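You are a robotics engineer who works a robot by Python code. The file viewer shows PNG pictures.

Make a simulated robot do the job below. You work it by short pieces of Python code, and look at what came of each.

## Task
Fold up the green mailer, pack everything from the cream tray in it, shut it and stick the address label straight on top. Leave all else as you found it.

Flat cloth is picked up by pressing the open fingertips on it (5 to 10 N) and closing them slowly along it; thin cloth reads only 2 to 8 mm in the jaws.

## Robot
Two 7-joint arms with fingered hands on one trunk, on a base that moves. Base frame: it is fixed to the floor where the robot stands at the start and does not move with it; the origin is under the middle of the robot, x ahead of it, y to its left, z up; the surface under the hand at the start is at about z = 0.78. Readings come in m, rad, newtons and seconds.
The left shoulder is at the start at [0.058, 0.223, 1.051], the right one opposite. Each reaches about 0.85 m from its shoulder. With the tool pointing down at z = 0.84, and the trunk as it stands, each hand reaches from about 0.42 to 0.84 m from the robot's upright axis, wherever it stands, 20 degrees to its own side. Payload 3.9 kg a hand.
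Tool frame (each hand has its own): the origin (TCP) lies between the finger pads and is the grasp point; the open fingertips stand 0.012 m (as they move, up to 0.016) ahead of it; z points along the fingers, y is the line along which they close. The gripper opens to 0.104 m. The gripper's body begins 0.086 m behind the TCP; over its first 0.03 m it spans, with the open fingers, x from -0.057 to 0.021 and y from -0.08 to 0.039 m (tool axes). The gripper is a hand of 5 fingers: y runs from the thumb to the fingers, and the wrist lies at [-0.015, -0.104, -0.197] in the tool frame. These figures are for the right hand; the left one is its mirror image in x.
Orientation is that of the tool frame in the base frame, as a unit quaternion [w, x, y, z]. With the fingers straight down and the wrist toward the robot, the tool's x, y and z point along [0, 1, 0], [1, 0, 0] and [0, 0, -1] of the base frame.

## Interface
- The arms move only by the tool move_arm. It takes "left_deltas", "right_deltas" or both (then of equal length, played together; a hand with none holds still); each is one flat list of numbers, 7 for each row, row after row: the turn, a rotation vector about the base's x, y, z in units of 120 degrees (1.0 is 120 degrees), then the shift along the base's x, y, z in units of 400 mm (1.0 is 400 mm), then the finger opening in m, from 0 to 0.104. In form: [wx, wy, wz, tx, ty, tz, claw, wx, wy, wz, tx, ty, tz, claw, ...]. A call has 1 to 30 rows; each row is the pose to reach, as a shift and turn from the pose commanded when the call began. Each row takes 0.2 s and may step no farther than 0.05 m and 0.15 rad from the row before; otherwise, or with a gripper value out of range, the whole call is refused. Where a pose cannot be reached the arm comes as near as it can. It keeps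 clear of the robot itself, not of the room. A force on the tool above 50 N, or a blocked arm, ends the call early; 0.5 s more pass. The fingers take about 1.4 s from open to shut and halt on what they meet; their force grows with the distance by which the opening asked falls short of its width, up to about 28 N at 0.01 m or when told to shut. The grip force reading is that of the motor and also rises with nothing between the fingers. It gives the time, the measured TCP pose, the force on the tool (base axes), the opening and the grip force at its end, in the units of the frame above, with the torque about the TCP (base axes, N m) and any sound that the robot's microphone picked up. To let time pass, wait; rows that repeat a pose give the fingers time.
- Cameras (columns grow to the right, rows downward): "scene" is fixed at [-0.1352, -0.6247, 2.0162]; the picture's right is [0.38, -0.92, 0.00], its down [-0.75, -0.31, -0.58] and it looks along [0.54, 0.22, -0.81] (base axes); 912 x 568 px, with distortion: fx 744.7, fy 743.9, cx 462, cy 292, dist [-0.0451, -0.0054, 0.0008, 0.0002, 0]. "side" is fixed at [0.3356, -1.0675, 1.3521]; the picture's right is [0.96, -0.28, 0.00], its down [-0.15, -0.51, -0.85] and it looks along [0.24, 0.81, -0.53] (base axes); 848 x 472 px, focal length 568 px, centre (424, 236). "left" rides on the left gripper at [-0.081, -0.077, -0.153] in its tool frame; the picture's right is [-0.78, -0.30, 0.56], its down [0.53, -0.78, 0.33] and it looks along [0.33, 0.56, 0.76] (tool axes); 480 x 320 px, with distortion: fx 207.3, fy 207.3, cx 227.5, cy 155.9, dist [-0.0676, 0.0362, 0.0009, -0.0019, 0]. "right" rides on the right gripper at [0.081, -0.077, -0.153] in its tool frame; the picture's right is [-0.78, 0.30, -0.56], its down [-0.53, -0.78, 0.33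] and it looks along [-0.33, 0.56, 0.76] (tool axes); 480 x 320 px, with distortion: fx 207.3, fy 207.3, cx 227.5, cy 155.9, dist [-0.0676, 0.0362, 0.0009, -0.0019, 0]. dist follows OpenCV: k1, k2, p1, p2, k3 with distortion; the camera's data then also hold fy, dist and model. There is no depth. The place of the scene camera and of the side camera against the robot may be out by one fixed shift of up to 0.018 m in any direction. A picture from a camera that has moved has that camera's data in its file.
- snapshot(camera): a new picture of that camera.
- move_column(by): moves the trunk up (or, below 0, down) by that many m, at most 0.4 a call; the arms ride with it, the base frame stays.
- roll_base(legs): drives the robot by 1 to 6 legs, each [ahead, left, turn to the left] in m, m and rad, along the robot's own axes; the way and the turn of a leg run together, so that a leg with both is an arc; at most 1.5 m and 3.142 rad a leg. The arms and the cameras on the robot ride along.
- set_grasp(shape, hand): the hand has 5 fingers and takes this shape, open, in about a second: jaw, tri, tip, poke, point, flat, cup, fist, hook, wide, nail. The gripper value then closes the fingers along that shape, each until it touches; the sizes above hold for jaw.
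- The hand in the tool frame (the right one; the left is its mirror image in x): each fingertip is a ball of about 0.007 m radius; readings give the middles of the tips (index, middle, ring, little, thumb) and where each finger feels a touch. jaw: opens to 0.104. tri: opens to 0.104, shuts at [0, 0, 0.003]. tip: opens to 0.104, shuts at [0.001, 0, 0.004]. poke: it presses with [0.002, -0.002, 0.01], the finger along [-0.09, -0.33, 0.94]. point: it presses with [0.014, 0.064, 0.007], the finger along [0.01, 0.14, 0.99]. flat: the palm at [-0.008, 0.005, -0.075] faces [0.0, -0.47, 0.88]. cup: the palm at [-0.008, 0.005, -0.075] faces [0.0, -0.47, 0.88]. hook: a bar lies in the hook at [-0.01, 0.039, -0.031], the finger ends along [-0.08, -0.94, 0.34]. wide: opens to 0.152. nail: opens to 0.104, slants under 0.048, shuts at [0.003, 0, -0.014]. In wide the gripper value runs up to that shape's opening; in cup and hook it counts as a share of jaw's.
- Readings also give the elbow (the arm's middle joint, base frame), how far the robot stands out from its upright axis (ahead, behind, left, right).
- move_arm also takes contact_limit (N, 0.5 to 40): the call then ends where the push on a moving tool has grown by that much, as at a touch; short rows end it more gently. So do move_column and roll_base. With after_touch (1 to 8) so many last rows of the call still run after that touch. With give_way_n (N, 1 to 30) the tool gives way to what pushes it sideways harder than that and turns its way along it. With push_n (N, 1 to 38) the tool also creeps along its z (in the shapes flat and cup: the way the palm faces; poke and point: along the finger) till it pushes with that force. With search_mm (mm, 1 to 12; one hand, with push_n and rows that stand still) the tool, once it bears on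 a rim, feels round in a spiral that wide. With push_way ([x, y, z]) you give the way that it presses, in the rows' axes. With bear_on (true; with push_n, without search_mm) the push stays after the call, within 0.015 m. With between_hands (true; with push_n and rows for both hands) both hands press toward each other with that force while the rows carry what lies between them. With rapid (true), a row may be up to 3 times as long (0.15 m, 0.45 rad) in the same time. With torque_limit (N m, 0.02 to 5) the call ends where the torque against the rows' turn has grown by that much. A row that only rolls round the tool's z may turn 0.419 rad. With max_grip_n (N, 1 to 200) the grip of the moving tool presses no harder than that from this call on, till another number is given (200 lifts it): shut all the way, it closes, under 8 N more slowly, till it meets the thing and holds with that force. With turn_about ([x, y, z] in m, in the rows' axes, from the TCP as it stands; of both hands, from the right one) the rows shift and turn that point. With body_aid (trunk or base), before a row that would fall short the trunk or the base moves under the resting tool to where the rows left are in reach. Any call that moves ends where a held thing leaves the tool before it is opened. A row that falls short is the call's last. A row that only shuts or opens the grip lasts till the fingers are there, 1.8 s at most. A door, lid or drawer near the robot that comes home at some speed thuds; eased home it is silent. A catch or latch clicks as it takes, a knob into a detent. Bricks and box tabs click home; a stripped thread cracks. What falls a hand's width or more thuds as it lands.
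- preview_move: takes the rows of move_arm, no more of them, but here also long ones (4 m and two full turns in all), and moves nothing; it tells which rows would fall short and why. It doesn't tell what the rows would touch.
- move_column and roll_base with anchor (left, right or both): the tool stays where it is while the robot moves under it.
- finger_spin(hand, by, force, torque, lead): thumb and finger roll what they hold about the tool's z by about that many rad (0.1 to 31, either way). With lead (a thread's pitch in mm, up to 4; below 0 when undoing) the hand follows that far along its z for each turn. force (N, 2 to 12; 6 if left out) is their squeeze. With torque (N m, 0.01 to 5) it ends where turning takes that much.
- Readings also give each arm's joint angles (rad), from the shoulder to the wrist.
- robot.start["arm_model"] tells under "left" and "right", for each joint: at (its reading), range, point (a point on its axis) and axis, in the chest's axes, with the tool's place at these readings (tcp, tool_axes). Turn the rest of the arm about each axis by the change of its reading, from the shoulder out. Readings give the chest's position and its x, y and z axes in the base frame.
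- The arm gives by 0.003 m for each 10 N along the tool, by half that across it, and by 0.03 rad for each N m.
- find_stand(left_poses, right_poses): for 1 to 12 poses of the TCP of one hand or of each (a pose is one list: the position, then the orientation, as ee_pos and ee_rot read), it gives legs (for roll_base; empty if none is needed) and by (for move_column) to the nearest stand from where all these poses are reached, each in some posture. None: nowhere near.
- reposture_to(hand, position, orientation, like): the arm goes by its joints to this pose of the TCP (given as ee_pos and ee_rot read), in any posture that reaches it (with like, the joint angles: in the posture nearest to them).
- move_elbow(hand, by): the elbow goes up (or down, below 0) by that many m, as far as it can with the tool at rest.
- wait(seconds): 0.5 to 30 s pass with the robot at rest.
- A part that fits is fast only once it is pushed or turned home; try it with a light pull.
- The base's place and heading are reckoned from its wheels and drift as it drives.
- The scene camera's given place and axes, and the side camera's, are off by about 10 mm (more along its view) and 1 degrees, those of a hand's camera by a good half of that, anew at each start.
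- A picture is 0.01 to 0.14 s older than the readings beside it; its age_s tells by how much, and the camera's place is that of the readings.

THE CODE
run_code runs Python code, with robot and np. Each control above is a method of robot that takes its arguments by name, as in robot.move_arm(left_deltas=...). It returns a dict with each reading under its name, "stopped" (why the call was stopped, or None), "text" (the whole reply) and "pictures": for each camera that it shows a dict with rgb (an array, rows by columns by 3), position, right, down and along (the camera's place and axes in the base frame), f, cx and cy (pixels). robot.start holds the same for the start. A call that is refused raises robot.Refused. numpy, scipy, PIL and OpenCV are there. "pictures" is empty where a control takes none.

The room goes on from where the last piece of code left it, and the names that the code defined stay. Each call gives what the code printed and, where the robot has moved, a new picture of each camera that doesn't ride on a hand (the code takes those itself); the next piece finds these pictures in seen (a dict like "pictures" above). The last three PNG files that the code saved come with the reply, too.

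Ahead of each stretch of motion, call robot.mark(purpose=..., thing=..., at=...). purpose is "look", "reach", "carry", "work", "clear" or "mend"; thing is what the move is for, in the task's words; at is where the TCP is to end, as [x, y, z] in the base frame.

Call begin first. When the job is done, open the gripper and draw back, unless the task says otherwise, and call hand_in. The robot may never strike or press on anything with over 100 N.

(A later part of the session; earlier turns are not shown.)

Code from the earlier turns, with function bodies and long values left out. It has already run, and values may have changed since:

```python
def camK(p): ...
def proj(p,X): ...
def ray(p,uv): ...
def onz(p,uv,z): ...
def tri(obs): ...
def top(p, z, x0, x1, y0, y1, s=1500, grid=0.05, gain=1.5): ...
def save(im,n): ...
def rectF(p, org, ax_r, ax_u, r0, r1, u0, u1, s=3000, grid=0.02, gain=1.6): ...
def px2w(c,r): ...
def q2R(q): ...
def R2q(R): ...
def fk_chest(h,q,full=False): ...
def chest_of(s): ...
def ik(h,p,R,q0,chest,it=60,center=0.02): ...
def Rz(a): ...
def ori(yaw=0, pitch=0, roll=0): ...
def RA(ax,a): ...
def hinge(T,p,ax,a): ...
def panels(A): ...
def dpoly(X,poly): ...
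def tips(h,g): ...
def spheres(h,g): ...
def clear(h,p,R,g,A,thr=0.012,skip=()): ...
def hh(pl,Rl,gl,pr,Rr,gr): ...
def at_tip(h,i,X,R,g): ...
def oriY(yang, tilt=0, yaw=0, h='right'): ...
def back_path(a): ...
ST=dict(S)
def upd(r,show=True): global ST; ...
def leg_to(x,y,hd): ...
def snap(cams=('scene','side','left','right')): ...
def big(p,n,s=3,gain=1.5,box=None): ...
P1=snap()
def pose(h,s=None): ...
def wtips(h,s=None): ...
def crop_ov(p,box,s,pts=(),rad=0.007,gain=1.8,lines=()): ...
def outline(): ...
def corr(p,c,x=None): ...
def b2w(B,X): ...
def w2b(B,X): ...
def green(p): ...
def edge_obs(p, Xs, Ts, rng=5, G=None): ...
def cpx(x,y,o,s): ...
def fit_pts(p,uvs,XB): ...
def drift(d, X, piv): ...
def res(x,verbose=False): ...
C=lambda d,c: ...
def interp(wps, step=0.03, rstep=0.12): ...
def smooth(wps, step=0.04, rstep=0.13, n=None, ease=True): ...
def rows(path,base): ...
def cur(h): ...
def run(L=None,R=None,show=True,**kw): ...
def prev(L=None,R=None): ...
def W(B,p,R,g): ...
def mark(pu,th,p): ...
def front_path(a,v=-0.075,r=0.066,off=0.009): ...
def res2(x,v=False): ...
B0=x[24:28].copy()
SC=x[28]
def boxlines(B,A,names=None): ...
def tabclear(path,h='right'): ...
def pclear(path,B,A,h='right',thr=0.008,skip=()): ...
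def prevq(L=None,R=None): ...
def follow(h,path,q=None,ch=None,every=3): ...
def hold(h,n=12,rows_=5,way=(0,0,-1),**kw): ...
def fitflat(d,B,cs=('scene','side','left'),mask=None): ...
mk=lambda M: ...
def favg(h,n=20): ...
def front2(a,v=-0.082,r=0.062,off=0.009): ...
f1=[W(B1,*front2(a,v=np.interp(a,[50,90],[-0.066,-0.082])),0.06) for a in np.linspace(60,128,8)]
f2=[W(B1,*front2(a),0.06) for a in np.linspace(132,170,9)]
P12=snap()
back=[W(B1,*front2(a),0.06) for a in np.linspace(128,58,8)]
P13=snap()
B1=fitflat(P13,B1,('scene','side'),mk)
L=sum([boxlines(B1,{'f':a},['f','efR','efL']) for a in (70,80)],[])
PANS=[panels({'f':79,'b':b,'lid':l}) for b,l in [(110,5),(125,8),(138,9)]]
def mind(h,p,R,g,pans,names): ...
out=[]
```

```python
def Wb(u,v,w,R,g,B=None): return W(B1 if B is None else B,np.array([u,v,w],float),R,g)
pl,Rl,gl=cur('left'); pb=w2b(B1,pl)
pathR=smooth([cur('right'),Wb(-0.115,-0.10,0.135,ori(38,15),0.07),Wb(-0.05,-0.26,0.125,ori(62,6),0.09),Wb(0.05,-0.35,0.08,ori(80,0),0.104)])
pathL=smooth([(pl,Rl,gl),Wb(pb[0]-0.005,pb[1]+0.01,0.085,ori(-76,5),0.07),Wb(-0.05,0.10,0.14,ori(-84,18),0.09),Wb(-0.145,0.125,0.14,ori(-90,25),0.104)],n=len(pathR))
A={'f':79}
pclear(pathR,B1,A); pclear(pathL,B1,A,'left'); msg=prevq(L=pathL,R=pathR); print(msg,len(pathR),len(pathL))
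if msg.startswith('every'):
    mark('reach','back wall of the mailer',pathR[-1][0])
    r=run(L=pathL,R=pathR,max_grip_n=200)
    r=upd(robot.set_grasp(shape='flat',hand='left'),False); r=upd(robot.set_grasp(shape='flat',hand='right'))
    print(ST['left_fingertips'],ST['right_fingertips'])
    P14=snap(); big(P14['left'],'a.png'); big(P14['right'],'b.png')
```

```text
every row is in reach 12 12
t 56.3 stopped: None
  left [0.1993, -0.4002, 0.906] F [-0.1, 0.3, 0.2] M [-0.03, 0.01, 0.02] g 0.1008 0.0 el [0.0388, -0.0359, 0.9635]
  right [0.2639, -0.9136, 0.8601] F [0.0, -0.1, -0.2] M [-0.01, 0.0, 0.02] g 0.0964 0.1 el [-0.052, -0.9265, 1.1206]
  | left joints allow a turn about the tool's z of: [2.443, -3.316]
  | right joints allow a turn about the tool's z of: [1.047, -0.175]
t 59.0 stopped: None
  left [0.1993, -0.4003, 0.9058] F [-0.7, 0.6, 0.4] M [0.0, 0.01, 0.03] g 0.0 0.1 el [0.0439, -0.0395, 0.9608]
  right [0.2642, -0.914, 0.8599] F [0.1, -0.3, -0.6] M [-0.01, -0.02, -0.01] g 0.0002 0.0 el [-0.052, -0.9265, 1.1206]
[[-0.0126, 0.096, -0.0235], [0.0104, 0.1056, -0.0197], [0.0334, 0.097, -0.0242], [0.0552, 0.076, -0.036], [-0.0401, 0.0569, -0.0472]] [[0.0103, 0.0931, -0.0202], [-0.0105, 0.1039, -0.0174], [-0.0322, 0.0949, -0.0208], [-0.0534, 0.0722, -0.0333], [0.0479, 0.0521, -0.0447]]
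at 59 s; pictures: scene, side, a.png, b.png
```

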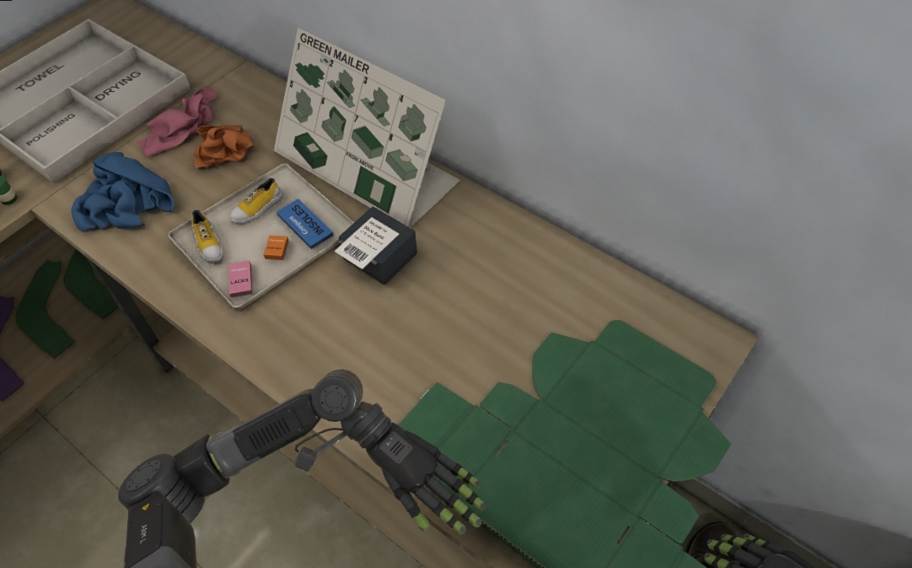

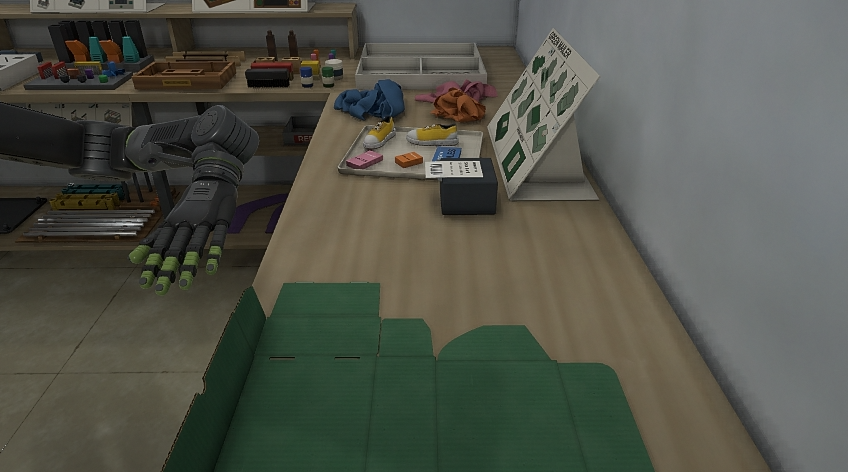

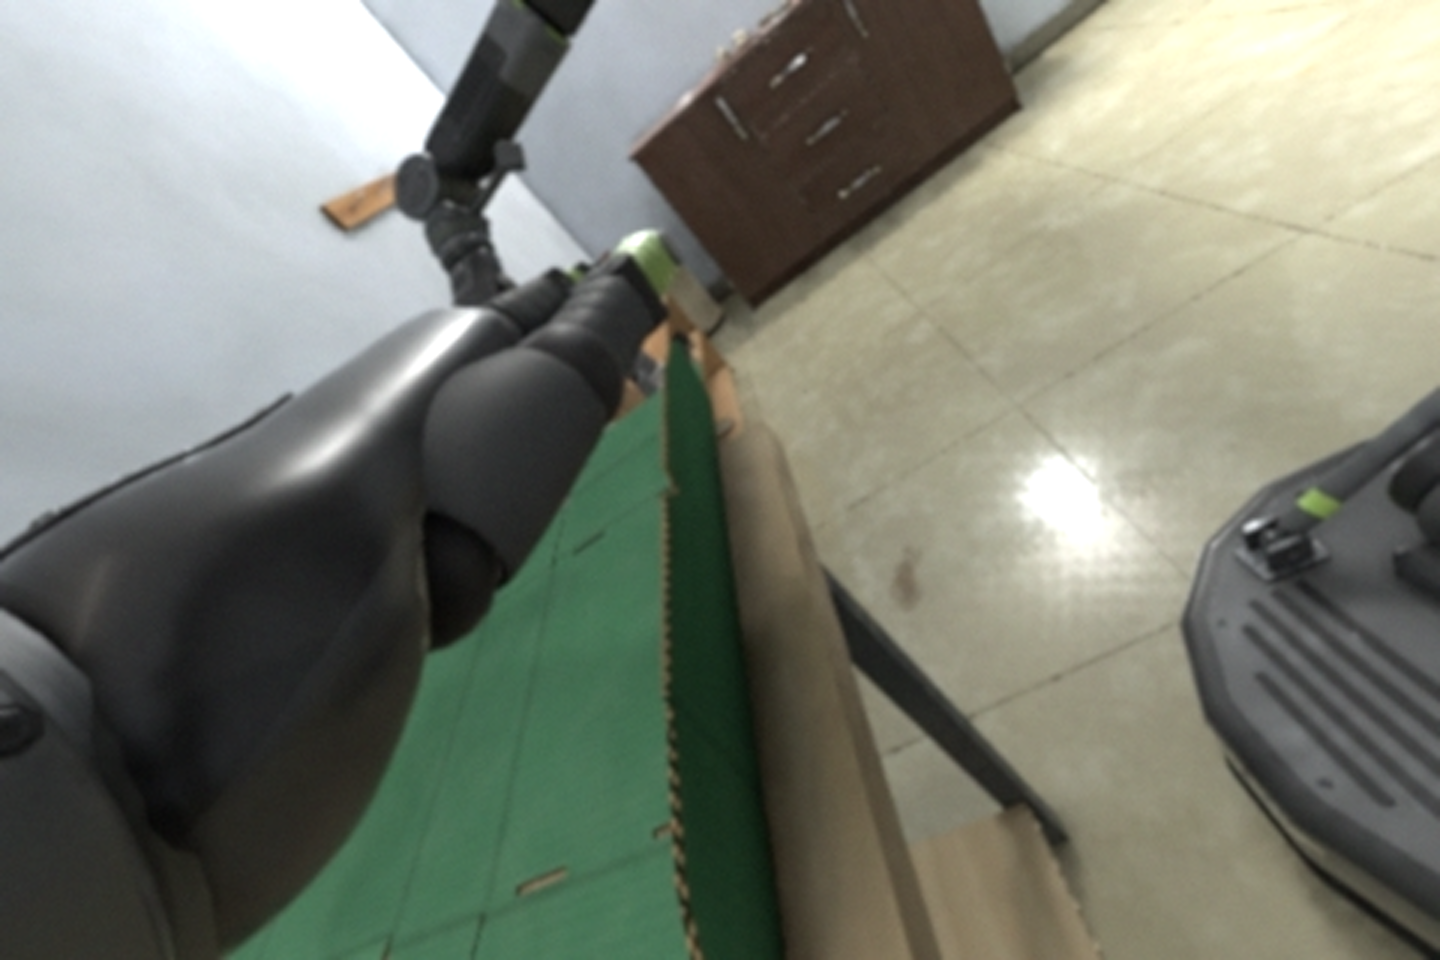

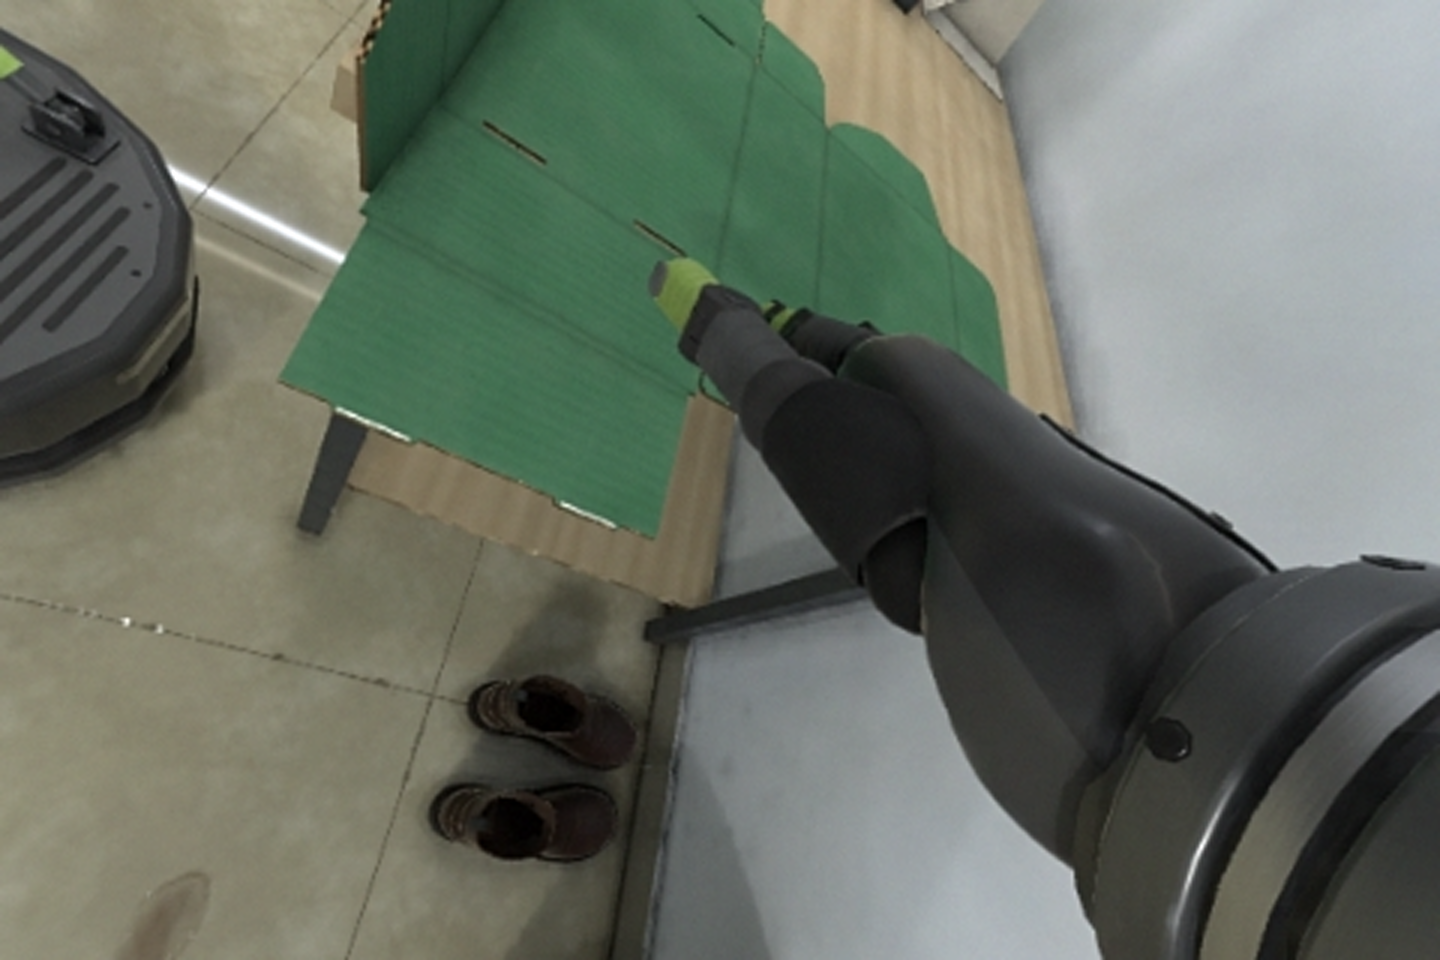

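```python
B1=fitflat(P14,B1,('scene','side'),mk); Bpre=B1.copy()
def mkR(M): return (M[:,0]>-0.085)
print('right cam before', fitflat(P14,B1,('right',),mkR))
pr_,_=pose('right'); fw=Rz(np.degrees(ST['robot x, y, heading'][2]))@np.array([0.12,0,0])
mark('reach','back wall of the mailer',pr_+fw-[0,0,0.04])
r=upd(robot.roll_base(legs=[[0.12,0,0]]),False); print(r['stopped'],r['robot x, y, heading'])
r=upd(robot.move_column(by=-0.04)); print(r['chest position'],r['right_joint angles'],r['left_joint angles'])
print(ST['left_fingertips'],ST['right_fingertips'])
P15=snap()
for cs in [('scene','side'),('left',),('right',)]: fitflat(P15,B1,cs,mkR)
save(crop_ov(C(P15,'right'),(0,0,480,320),3,wtips('right'),lines=boxlines(B1,{'f':79}),gain=1.2),'a.png')
save(crop_ov(C(P15,'left'),(0,0,480,320),3,wtips('left'),lines=boxlines(B1,{'f':79}),gain=1.2),'b.png')
save(crop_ov(C(P15,'side'),(140,120,500,472),3,wtips('left'),lines=boxlines(B1,{'f':79}),gain=1.6),'c.png')
```

```text
fit [  0.3068  -0.5634 -15.6599   0.7819] [93, 76] 0.35
fit [  0.3047  -0.567  -15.4084   0.7819] [71] 0.6
right cam before [  0.3046742   -0.56702451 -15.40843503   0.78193971]
None [-0.125, -0.4846, -0.272]
t 62.1 stopped: None
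  left [0.31, -0.4316, 0.8657] F [0.1, -0.1, -0.2] M [-0.01, 0.0, 0.02] g 0.0 0.1 el [0.1519, -0.0857, 0.8886]
  right [0.3742, -0.9452, 0.8229] F [0.7, 0.4, -0.6] M [0.02, -0.01, -0.02] g 0.0002 0.0 el [0.0571, -0.9487, 0.992]
[-0.1172, -0.4847, 1.0984] [1.264, 0.616, -0.77, 0.808, 1.583, -1.571, -1.351] [0.529, 0.799, -0.264, 1.888, 1.878, -1.412, -0.976]
[[-0.0126, 0.096, -0.0235], [0.0104, 0.1056, -0.0197], [0.0334, 0.097, -0.0242], [0.0552, 0.076, -0.036], [-0.0401, 0.0569, -0.0472]] [[0.0114, 0.0929, -0.0198], [-0.0105, 0.1061, -0.0191], [-0.0332, 0.0973, -0.0249], [-0.0534, 0.0722, -0.0333], [0.0398, 0.0568, -0.0463]]
fit [  0.3068  -0.5634 -15.6753   0.7819] [89, 64] 0.35
fit [  0.1756  -0.5204 -34.258    0.7819] [3] 0.26
fit [  0.3025  -0.5648 -15.1074   0.7819] [64] 0.45
at 62 s; pictures: scene, side, a.png, b.png, c.png
```

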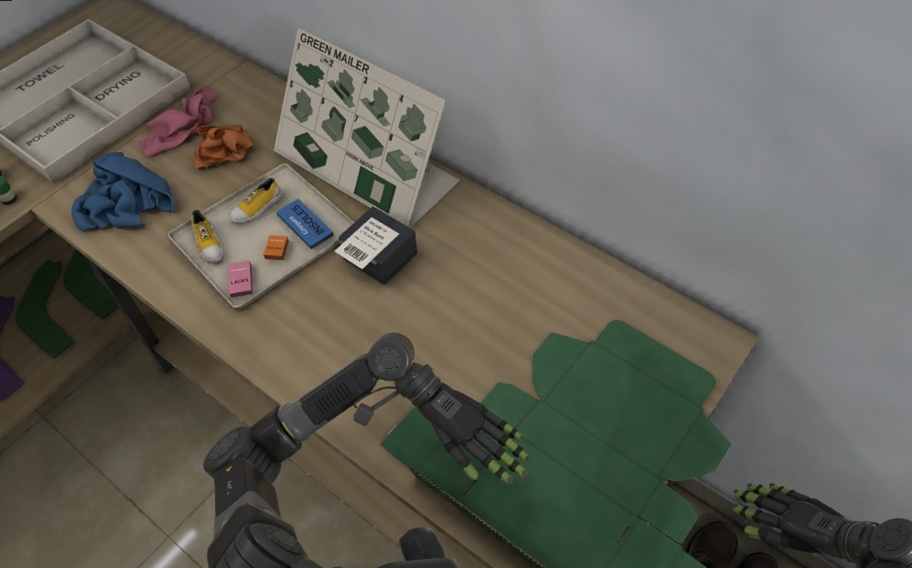

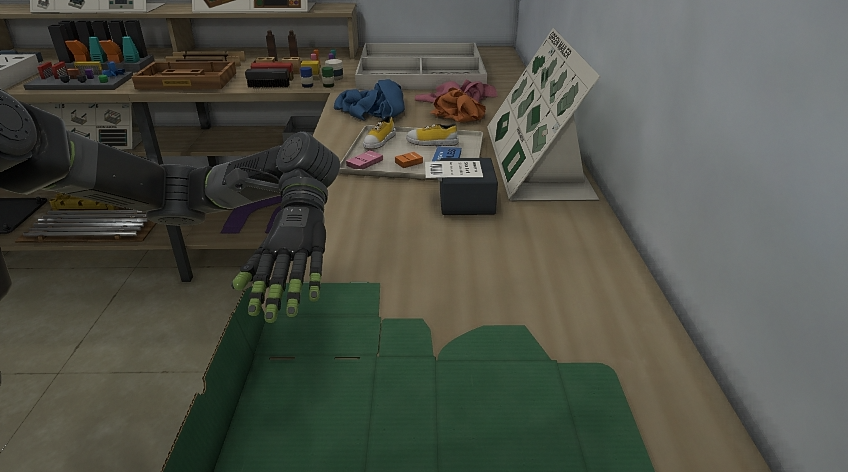

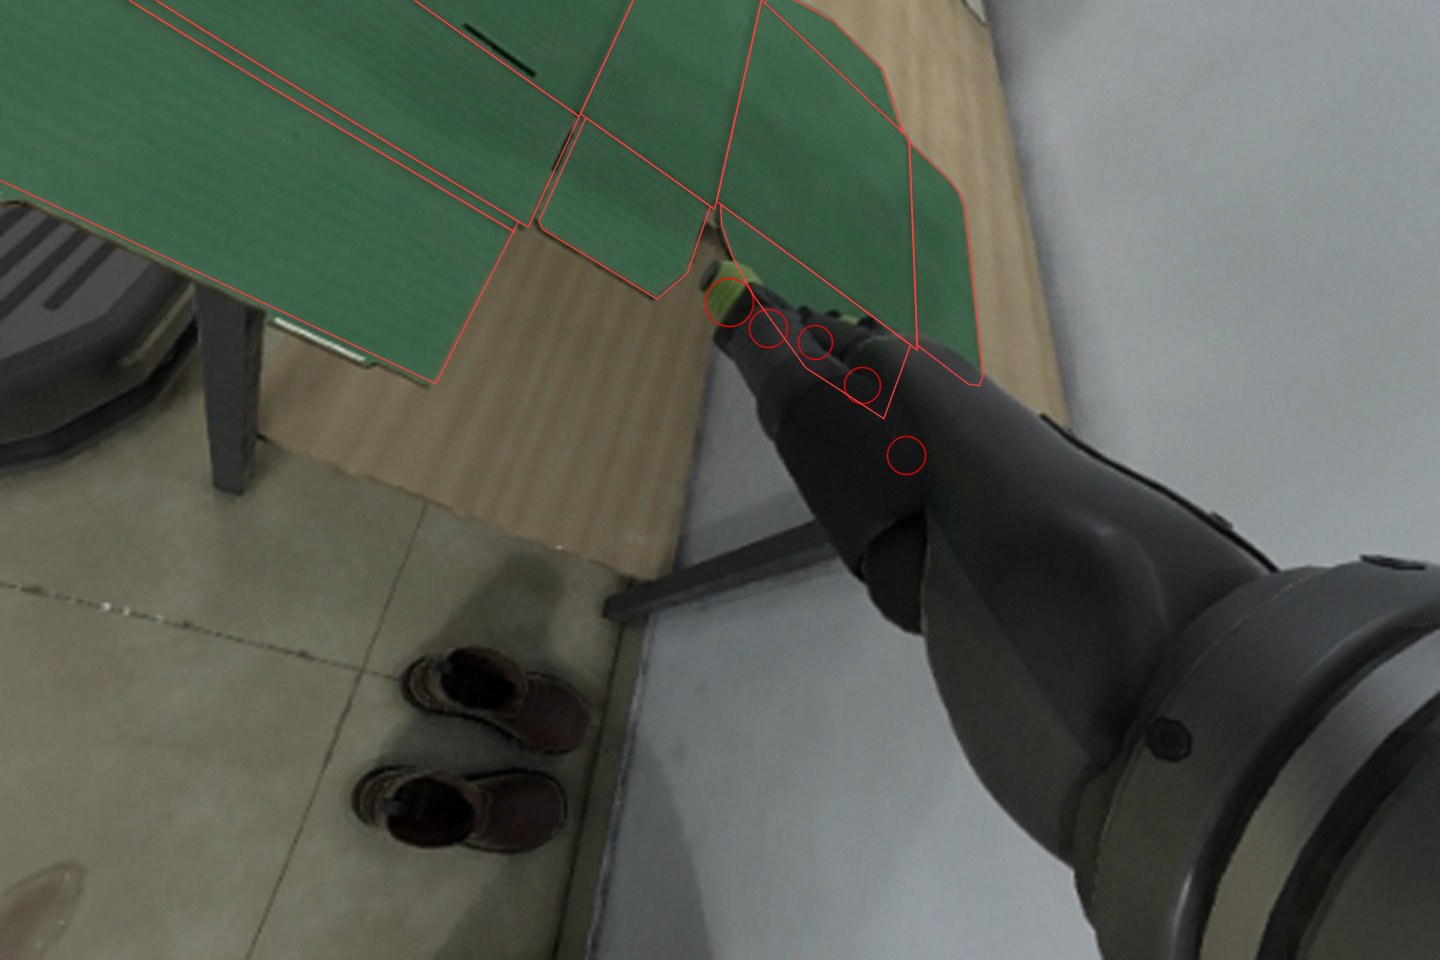

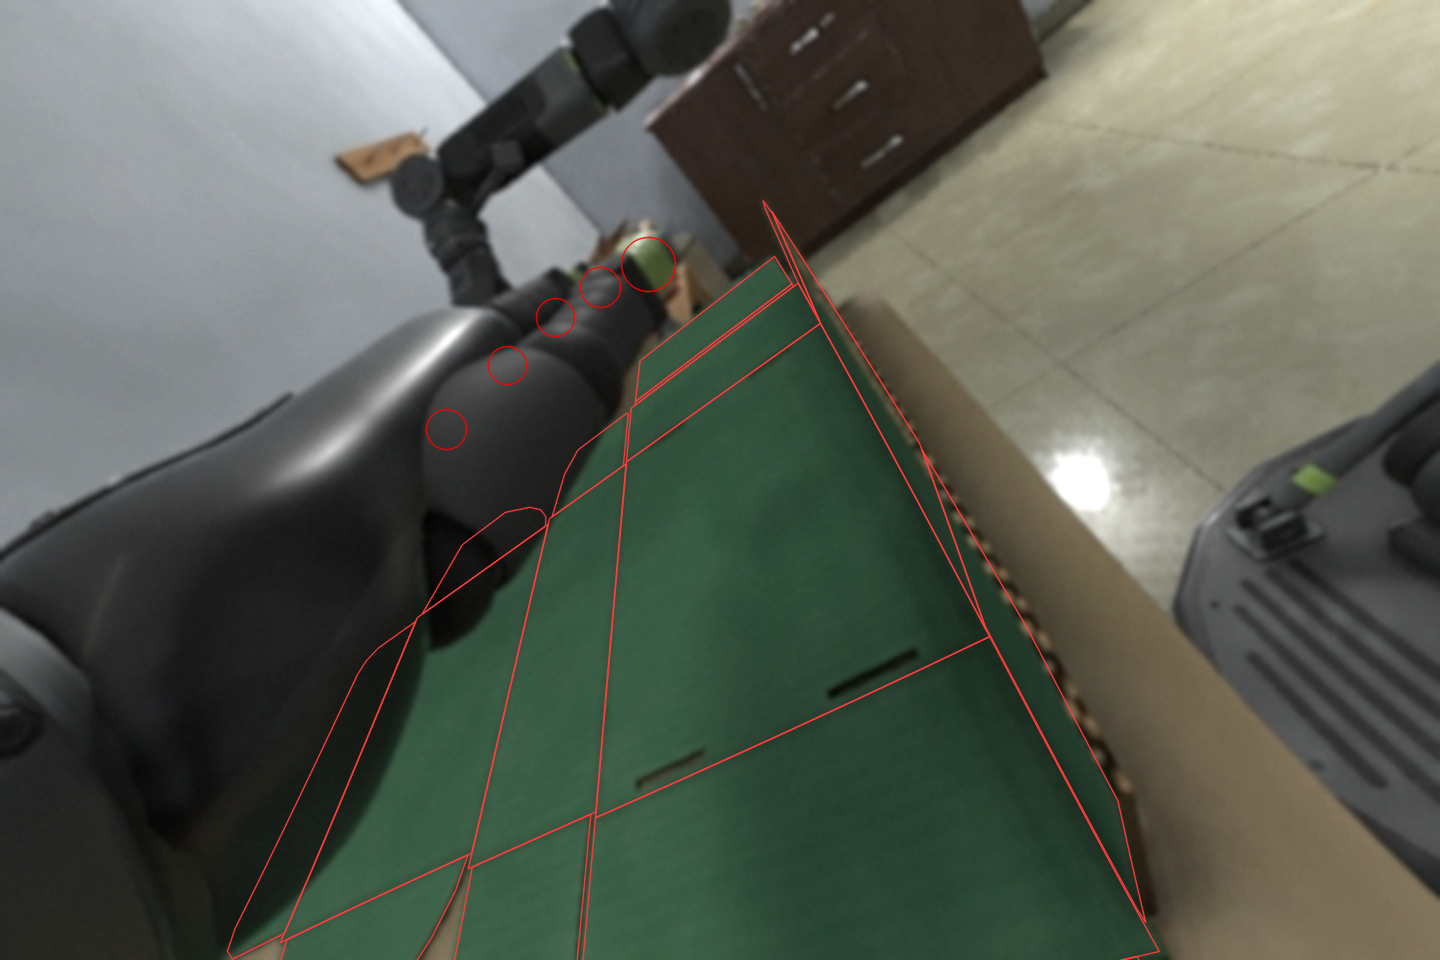

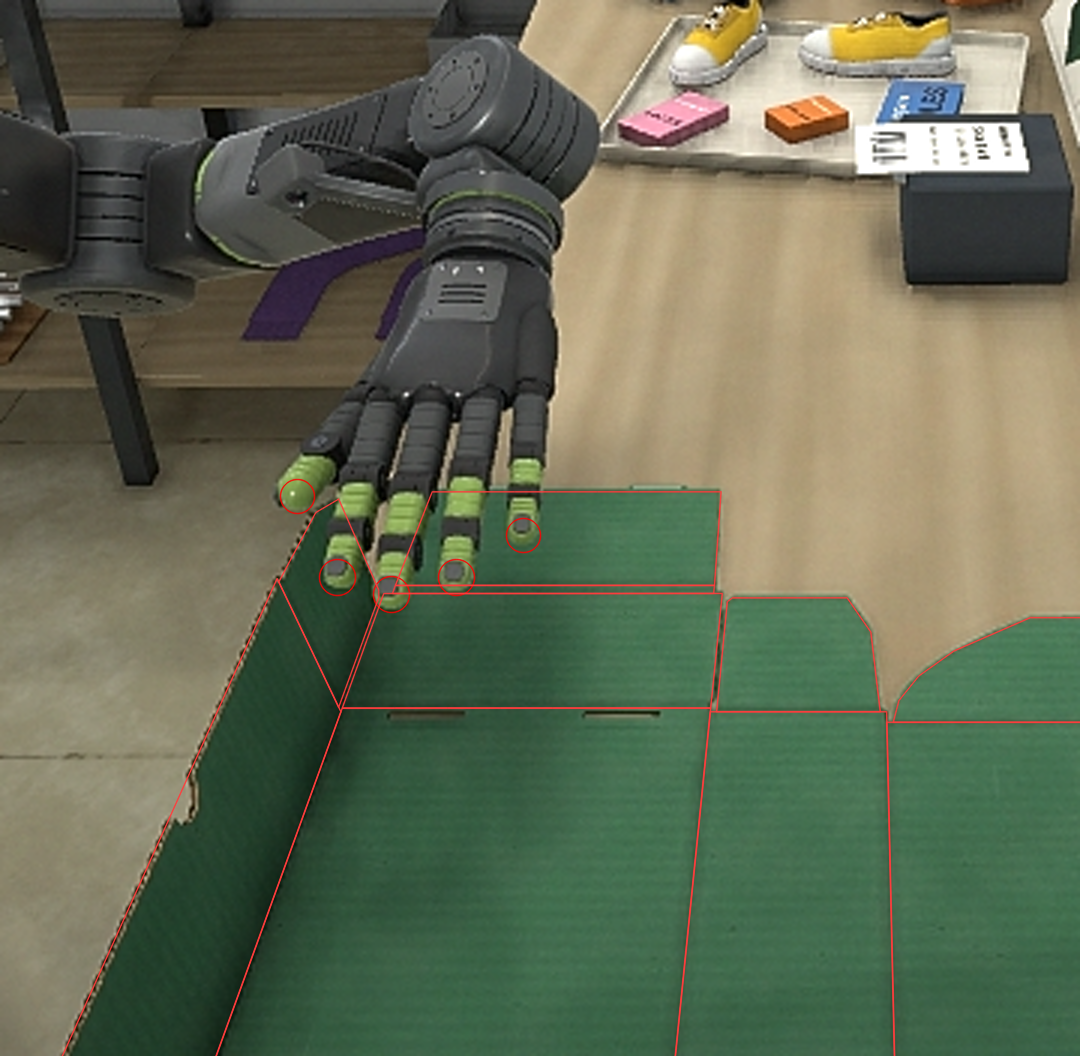

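```python
FT=np.array([[0.0120,0.0950,-0.0220],[-0.0105,0.1058,-0.0194],[-0.0333,0.097,-0.0245],[-0.0545,0.075,-0.035],[0.040,0.057,-0.0468]])
tips_jaw=tips; spheres_jaw=spheres; SH={'left':'flat','right':'flat'}
def tips(h,g):
    if SH[h]!='flat': return tips_jaw(h,g)
    t=FT.copy()
    if h=='left': t[:,0]*=-1
    return t
def spheres(h,g):
    if SH[h]!='flat':
        keep=SH['right']; SH['right']='jaw'
        try: return spheres_jaw(h,g)
        finally: SH['right']=keep
    C_=[];r=[];nm=[]
    def cap(a,b,r0,r1,n,name):
        for s in np.linspace(0,1,n): C_.append(np.array(a)*(1-s)+np.array(b)*s); r.append(r0*(1-s)+r1*s); nm.append(name)
    for i,(name,mx,my,mz) in enumerate([('ix',.011,.022,-.068),('mi',-.010,.026,-.068),('ri',-.029,.022,-.069),('li',-.047,.012,-.074)]):
        m=np.array([mx,my,mz]); cap(FT[i],FT[i],.007,.007,1,name+'T'); cap(FT[i]*.92+m*.08,m,.007,.010,10,name)
        cap(m,(-.015+(mx+.018)*.7,-.045,-.112),.012,.018,7,'palm')
    cap(FT[4],FT[4],.0075,.0075,1,'thT'); cap(FT[4]*.92+np.array((.008,-.022,-.087))*.08,(.008,-.022,-.087),.008,.015,10,'th')
    cap((-.015,-.062,-.14),(-.015,-.104,-.197),.036,.043,4,'wrist')
    cap((.02,-.083,-.16),(.07,-.083,-.163),.008,.008,5,'cam'); cap((.086,-.084,-.163),(.086,-.084,-.163),.021,.021,1,'cam')
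    C_=np.array(C_)
    if h=='left': C_[:,0]*=-1
    return C_,np.array(r),np.array(nm)
G=0.104
def Wt(h,i,X,R,g=G,B=None): return W(B1 if B is None else B,at_tip(h,i,X,R,g),R,g)
def backW(a,r=0.10):
    ar=np.radians(a); X=[0.0868+r*np.cos(ar)+0.009*np.sin(ar),np.interp(a,[20,45,150],[-0.145,-0.108,-0.105]),0.001+r*np.sin(ar)-0.009*np.cos(ar)]
    return Wt('right',4,X,ori(np.interp(a,[20,45,90,140],[66,70,82,85]),np.interp(a,[20,60,140],[14,10,2])))
Ra=ori(68,14)
apprR=smooth([cur('right'),Wt('right',1,[0.228,-0.235,-0.005],ori(72,8)),Wt('right',1,[0.226,-0.195,-0.030],Ra),Wt('right',1,[0.228,-0.157,-0.030],Ra)],step=0.02)
lift=smooth([apprR[-1],Wt('right',1,[0.230,-0.155,0.011],Ra),Wt('right',1,[0.238,-0.125,0.015],Ra),backW(23),backW(34),backW(45)],step=0.011)
rest=[backW(a) for a in np.linspace(51,146,17)]
print('appr'); pclear(apprR,B1,{'f':78}); print(tabclear(apprR+lift))
for a in (23,34,45,70,90,115,138):
    w=backW(a); print(a,clear('right',w2b(B1,w[0])/SC,Rz(-B1[2])@w[1],G,{'f':78,'b':a},0.004)[:6])
RL=ori(-90,25)
holdL=Wt('left',1,[-0.020,0.045,0.0095],RL)
pathL=smooth([cur('left'),(holdL[0]+[0,0,0.085],holdL[1],G),(holdL[0]+[0,0,0.025],holdL[1],G)],n=len(apprR))
pclear(pathL+[holdL],B1,{'f':78},'left',0.012); print(clear('left',w2b(B1,holdL[0])/SC,RL,G,{'f':78,'b':138,'lid':22},0.02,skip=('floor','oL','sL','iL')))
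print(prevq(L=pathL+[holdL],R=apprR+lift+rest)); follow('left',pathL+[holdL]); follow('right',apprR+lift+rest,every=5)
```

```text
appr
9 [(4, 'ebR', 'th')]
[(108, 'miT'), (102, 'miT'), (96, 'miT'), (91, 'miT'), (86, 'miT'), (73, 'miT'), (57, 'miT'), (41, 'miT'), (24, 'miT'), (9, 'miT'), (9, 'miT'), (9, 'miT'), (9, 'miT'), (11, 'miT'), (8, 'miT'), (7, 'ixT'), (8, 'ixT'), (9, 'ixT'), (15, 'miT'), (24, 'miT'), (31, 'miT'), (37, 'miT'), (41, 'miT')]
23 [(-4, 'dR', 'th'), (-1, 'dR', 'ix'), (0, 'dR', 'palm'), (1, 'dR', 'thT'), (2, 'dR', 'mi')]
34 [(-9, 'dR', 'th'), (-7, 'dR', 'palm'), (-5, 'dR', 'ix'), (1, 'dR', 'thT'), (1, 'lid', 'thT'), (4, 'lid', 'th')]
45 [(-13, 'dR', 'th'), (-12, 'dR', 'palm'), (-3, 'lid', 'th'), (-1, 'dR', 'ix'), (1, 'lid', 'thT')]
70 [(-4, 'dR', 'palm'), (-3, 'dR', 'th'), (0, 'lid', 'th'), (1, 'lid', 'thT')]
90 [(1, 'lid', 'thT'), (2, 'lid', 'th'), (3, 'dR', 'th')]
115 [(1, 'lid', 'thT'), (3, 'lid', 'th')]
138 [(0, 'lid', 'thT'), (4, 'lid', 'th')]
10 [(-2, 'floor', 'ixT'), (-1, 'floor', 'ix'), (-1, 'oL', 'th'), (0, 'floor', 'miT'), (1, 'floor', 'liT')]
[(10, 'f', 'thT'), (12, 'f', 'th'), (18, 'ebL', 'palm'), (18, 'efL', 'th')]
every row is in reach
0 [ 0.52  0.8  -0.28  1.87  1.87 -1.4  -1.  ] 0.0 0.0 [-0.36  0.28  0.11]
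3 [ 0.47  0.8  -0.31  1.83  1.86 -1.36 -1.1 ] 0.0 0.0 [-0.37  0.28  0.1 ]
6 [ 0.42  0.78 -0.34  1.77  1.84 -1.33 -1.2 ] 0.0 0.0 [-0.38  0.28  0.09]
9 [ 0.4   0.76 -0.36  1.71  1.82 -1.31 -1.28] 0.0 0.0 [-0.39  0.27  0.08]
10 [ 0.38  0.73 -0.38  1.65  1.81 -1.3  -1.35] 0.0 0.0 [-0.39  0.26  0.08]
0 [ 1.25  0.6  -0.77  0.75  1.6  -1.53 -1.39] 0.0 0.0 [-0.19 -0.56  0.21]
5 [ 1.07  0.52 -0.68  0.67  1.67 -1.29 -1.46] 0.0 0.0 [-0.21 -0.54  0.16]
10 [ 0.97  0.5  -0.65  0.89  1.63 -1.16 -1.28] 0.0 0.0 [-0.22 -0.54  0.13]
15 [ 1.    0.49 -0.66  0.97  1.59 -1.17 -1.17] 0.0 0.0 [-0.21 -0.53  0.14]
20 [ 1.06  0.44 -0.71  1.03  1.52 -1.17 -1.02] 0.0 0.0 [-0.2  -0.52  0.15]
25 [ 1.09  0.47 -0.75  1.16  1.53 -1.27 -0.95] 0.0 0.0 [-0.2  -0.53  0.16]
30 [ 1.1   0.54 -0.8   1.33  1.58 -1.35 -0.92] 0.0 0.0 [-0.21 -0.55  0.17]
35 [ 1.05  0.65 -0.86  1.55  1.57 -1.32 -0.81] 0.0 0.0 [-0.23 -0.58  0.16]
39 [ 1.    0.71 -0.91  1.67  1.55 -1.27 -0.78] 0.0 0.0 [-0.24 -0.59  0.16]
at 62 s; pictures: scene, side
```

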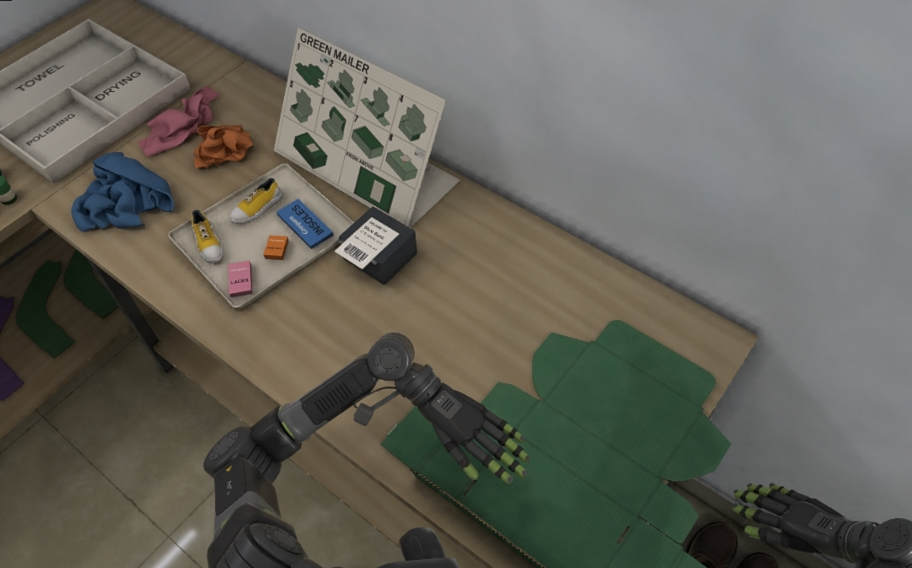

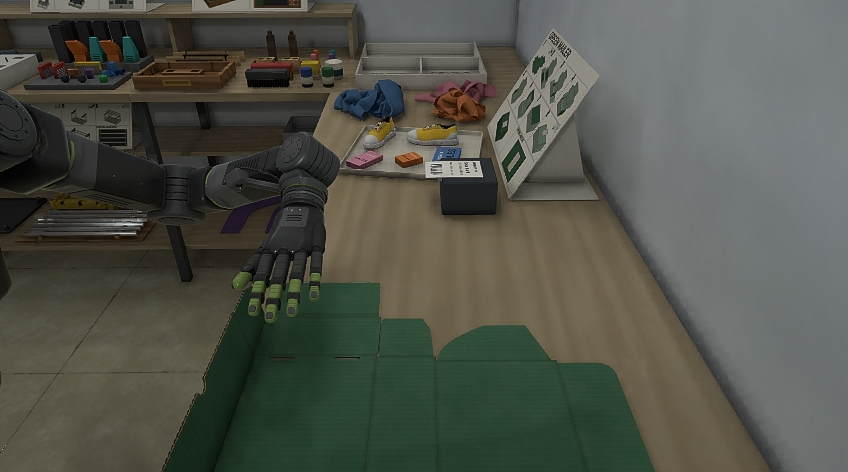

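```python
def backW(a):
    r=np.interp(a,[25,45,70],[0.135,0.115,0.103]); ar=np.radians(a)
    X=[0.0868+r*np.cos(ar)+0.009*np.sin(ar),np.interp(a,[25,45,150],[-0.110,-0.105,-0.103]),0.001+r*np.sin(ar)-0.009*np.cos(ar)]
    return Wt('right',4,X,ori(np.interp(a,[25,45,90,140],[55,67,82,85]),np.interp(a,[25,60,140],[14,11,2])))
T=lambda X,y,p_: Wt('right',4,X,ori(y,p_))
apprR=smooth([cur('right'),T([0.205,-0.262,0.02],60,7),T([0.232,-0.225,-0.022],46,13),T([0.242,-0.165,-0.024],42,14)],step=0.022)
lift=smooth([apprR[-1],T([0.242,-0.165,0.027],42,14),T([0.230,-0.137,0.036],47,14),backW(25),backW(35),backW(45),backW(55)],step=0.012,rstep=0.06)
rest=[backW(a) for a in np.linspace(61,146,16)]
pclear(apprR,B1,{'f':78}); print(tabclear(apprR[-2:]+lift[:10]))
for a in (25,35,45,70,90,115,138):
    w=backW(a); print(a,clear('right',w2b(B1,w[0])/SC,Rz(-B1[2])@w[1],G,{'f':78,'b':a},0.004)[:6])
holdL=Wt('left',1,[-0.017,0.045,0.0095],RL)
pathL=smooth([cur('left'),(holdL[0]+[0,0,0.085],holdL[1],G),(holdL[0]+[0,0,0.022],holdL[1],G)],n=len(apprR))
msg=prevq(L=pathL+[holdL],R=apprR+lift+rest); print(msg,len(apprR),len(lift))
if msg.startswith('every'):
    mark('reach','back wall of the mailer',apprR[-1][0])
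    r=run(L=pathL,R=apprR); print('elbow',np.round(w2b(B1,ST['left_elbow']),3))
    P16=snap()
    save(crop_ov(C(P16,'right'),(0,0,480,320),3,wtips('right'),lines=boxlines(B1,{'f':79}),gain=1.2),'a.png')
```

```text
[(28, 'ixT'), (11, 'ixT'), (11, 'ixT'), (11, 'ixT'), (11, 'ixT'), (12, 'ixT'), (14, 'ixT'), (11, 'ixT'), (14, 'ixT'), (19, 'ixT'), (25, 'ixT'), (32, 'ixT')]
25 [(-13, 'dR', 'palm'), (-10, 'dR', 'ix'), (-10, 'dR', 'th'), (-5, 'dR', 'mi'), (-4, 'lid', 'th'), (1, 'dR', 'ri')]
35 [(-14, 'dR', 'palm'), (-11, 'dR', 'th'), (-8, 'dR', 'ix'), (-4, 'lid', 'th'), (1, 'lid', 'thT'), (3, 'dR', 'mi')]
45 [(-13, 'dR', 'palm'), (-12, 'dR', 'th'), (-4, 'lid', 'th'), (-3, 'dR', 'ix'), (1, 'lid', 'thT')]
70 [(-6, 'dR', 'palm'), (-5, 'dR', 'th'), (0, 'lid', 'th'), (1, 'lid', 'thT')]
90 [(1, 'lid', 'thT'), (2, 'lid', 'th'), (3, 'dR', 'th')]
115 [(1, 'lid', 'thT'), (3, 'lid', 'th')]
138 [(0, 'lid', 'thT'), (4, 'lid', 'th')]
every row is in reach 10 15
t 65.3 stopped: None
  left [0.316, -0.4291, 0.7508] F [-0.1, 0.3, 0.9] M [-0.02, 0.04, -0.01] g 0.0 0.1 el [0.1207, -0.1022, 0.8571]
  right [0.4747, -0.8415, 0.697] F [0.0, 0.3, 0.1] M [0.01, 0.0, -0.03] g 0.0002 0.1 el [0.0441, -0.8958, 0.8996]
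  | left joints allow a turn about the tool's z of: [2.269, -2.618]
  | right joints allow a turn about the tool's z of: [2.443, -0.524]
elbow [-0.304  0.394  0.075]
at 65 s; pictures: scene, side, a.png
```

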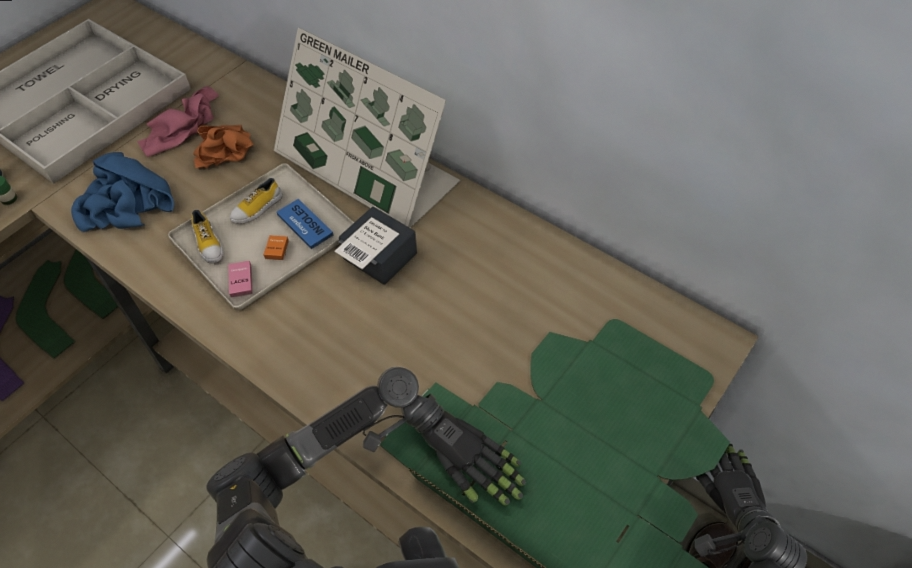

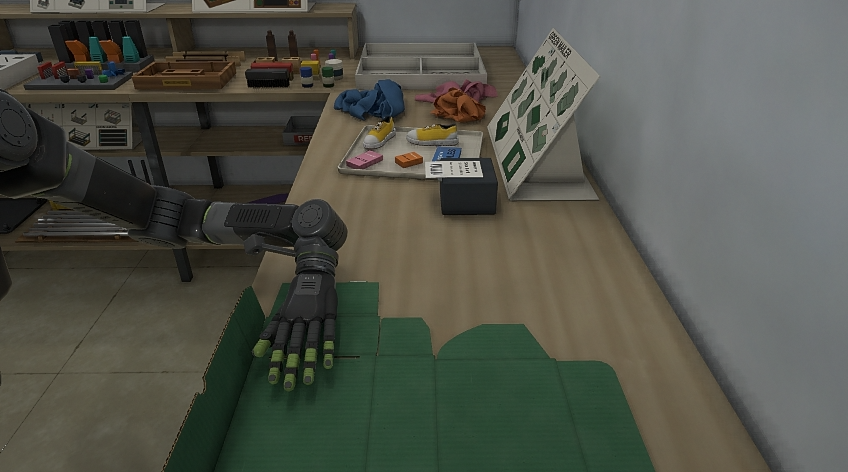

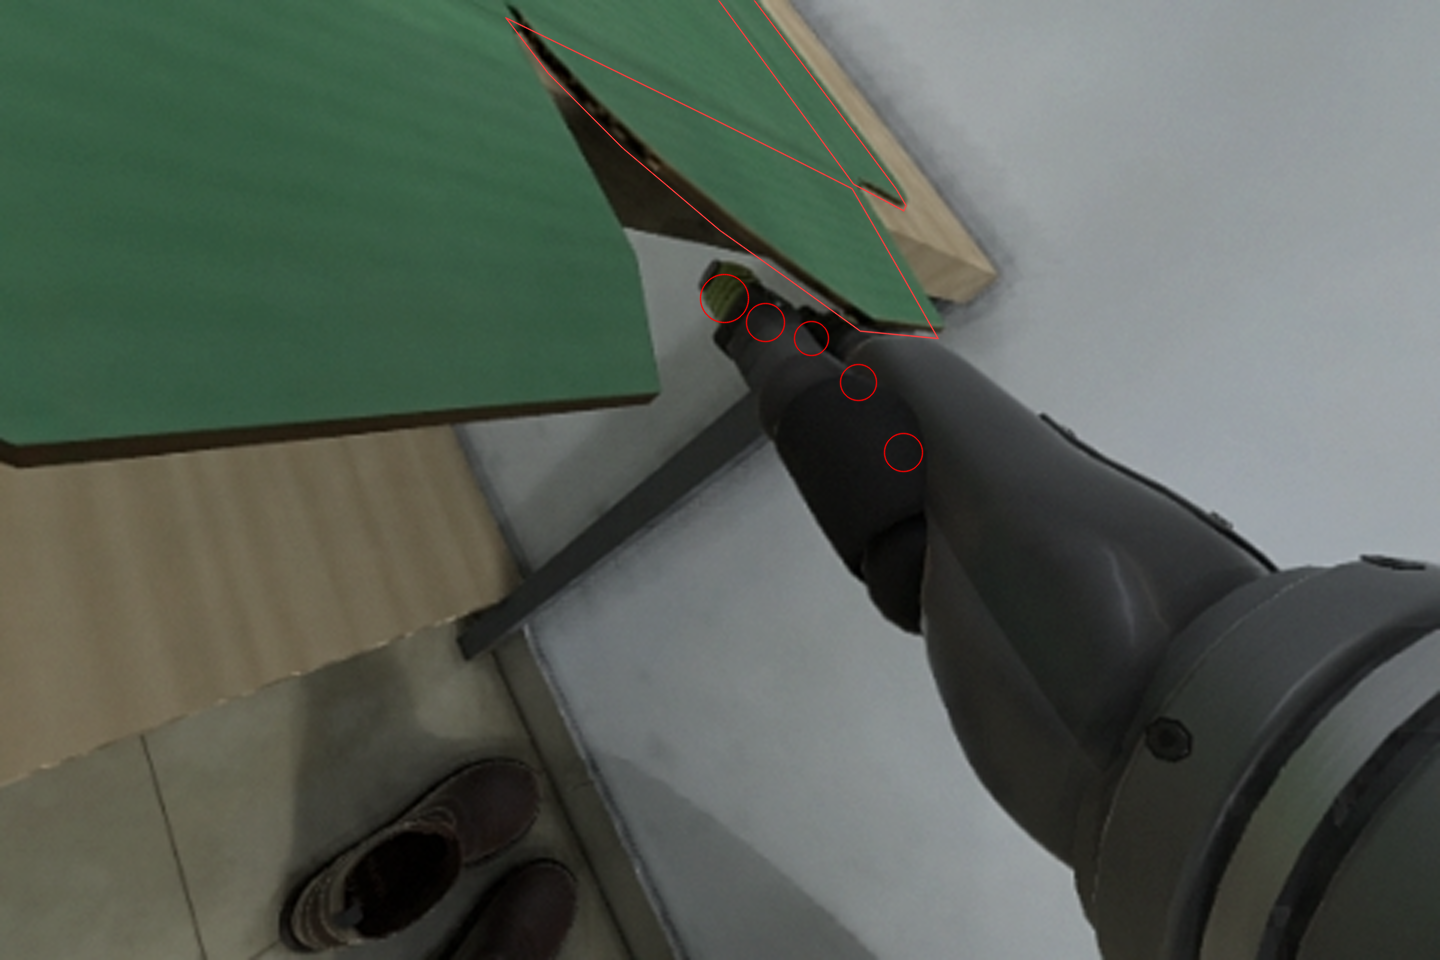

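```python
mark('work','green mailer',holdL[0])
p0,Ra_,g=cur('left')
r=run(L=[(p0+[0,0,-0.008],Ra_,G),(p0+[0,0,-0.016],Ra_,G)]+[(p0+[0,0,-0.019],Ra_,G)]*7,push_n=22,bear_on=True,push_way=[0,0,-1])
print(np.round(w2b(B1,wtips('left')),4),np.round(w2b(B1,ST['left_elbow']),3))
P17=snap()
mk2=lambda M:(M[:,0]>-0.085)&~((M[:,0]>0.17)&(M[:,1]<-0.12))
B1=fitflat(P17,B1,('scene','side'),mk2)
print(np.round(w2b(B1,wtips('right')),4))
save(crop_ov(C(P17,'side'),(140,170,500,472),4,wtips('left'),lines=boxlines(B1,{'f':79}),gain=1.6),'c.png')
```

```text
t 67.7 stopped: None
  left [0.3162, -0.4291, 0.7216] F [-2.1, 2.6, 21.8] M [-0.52, 0.23, 0.0] g 0.0958 0.2 el [0.1162, -0.1115, 0.8468]
  right [0.4721, -0.8417, 0.6984] F [-1.0, -0.3, 0.0] M [-0.02, 0.01, -0.03] g 0.0002 0.1 el [0.0482, -0.8928, 0.8977]
  | left_touch: [-, [0.0108, 0.1049, -0.0166], [0.0323, 0.0957, -0.0203], [0.055, 0.0726, -0.0315], [-0.0229, 0.0048, -0.0662]]
  | left joints allow a turn about the tool's z of: [2.094, -2.793]
[[-0.0384  0.0563  0.0105]
 [-0.0167  0.045   0.0066]
 [ 0.0048  0.0541  0.0054]
 [ 0.0275  0.0806  0.0072]
 [-0.0688  0.102   0.0071]] [-0.305  0.384  0.065]
fit [  0.3071  -0.5628 -15.212    0.7819] [80, 72] 0.3
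[[ 0.2891 -0.16   -0.0414]
 [ 0.3129 -0.1683 -0.0393]
 [ 0.3205 -0.1919 -0.0358]
 [ 0.3169 -0.2243 -0.033 ]
 [ 0.2388 -0.1668 -0.0249]]
at 68 s; pictures: scene, side, c.png
```

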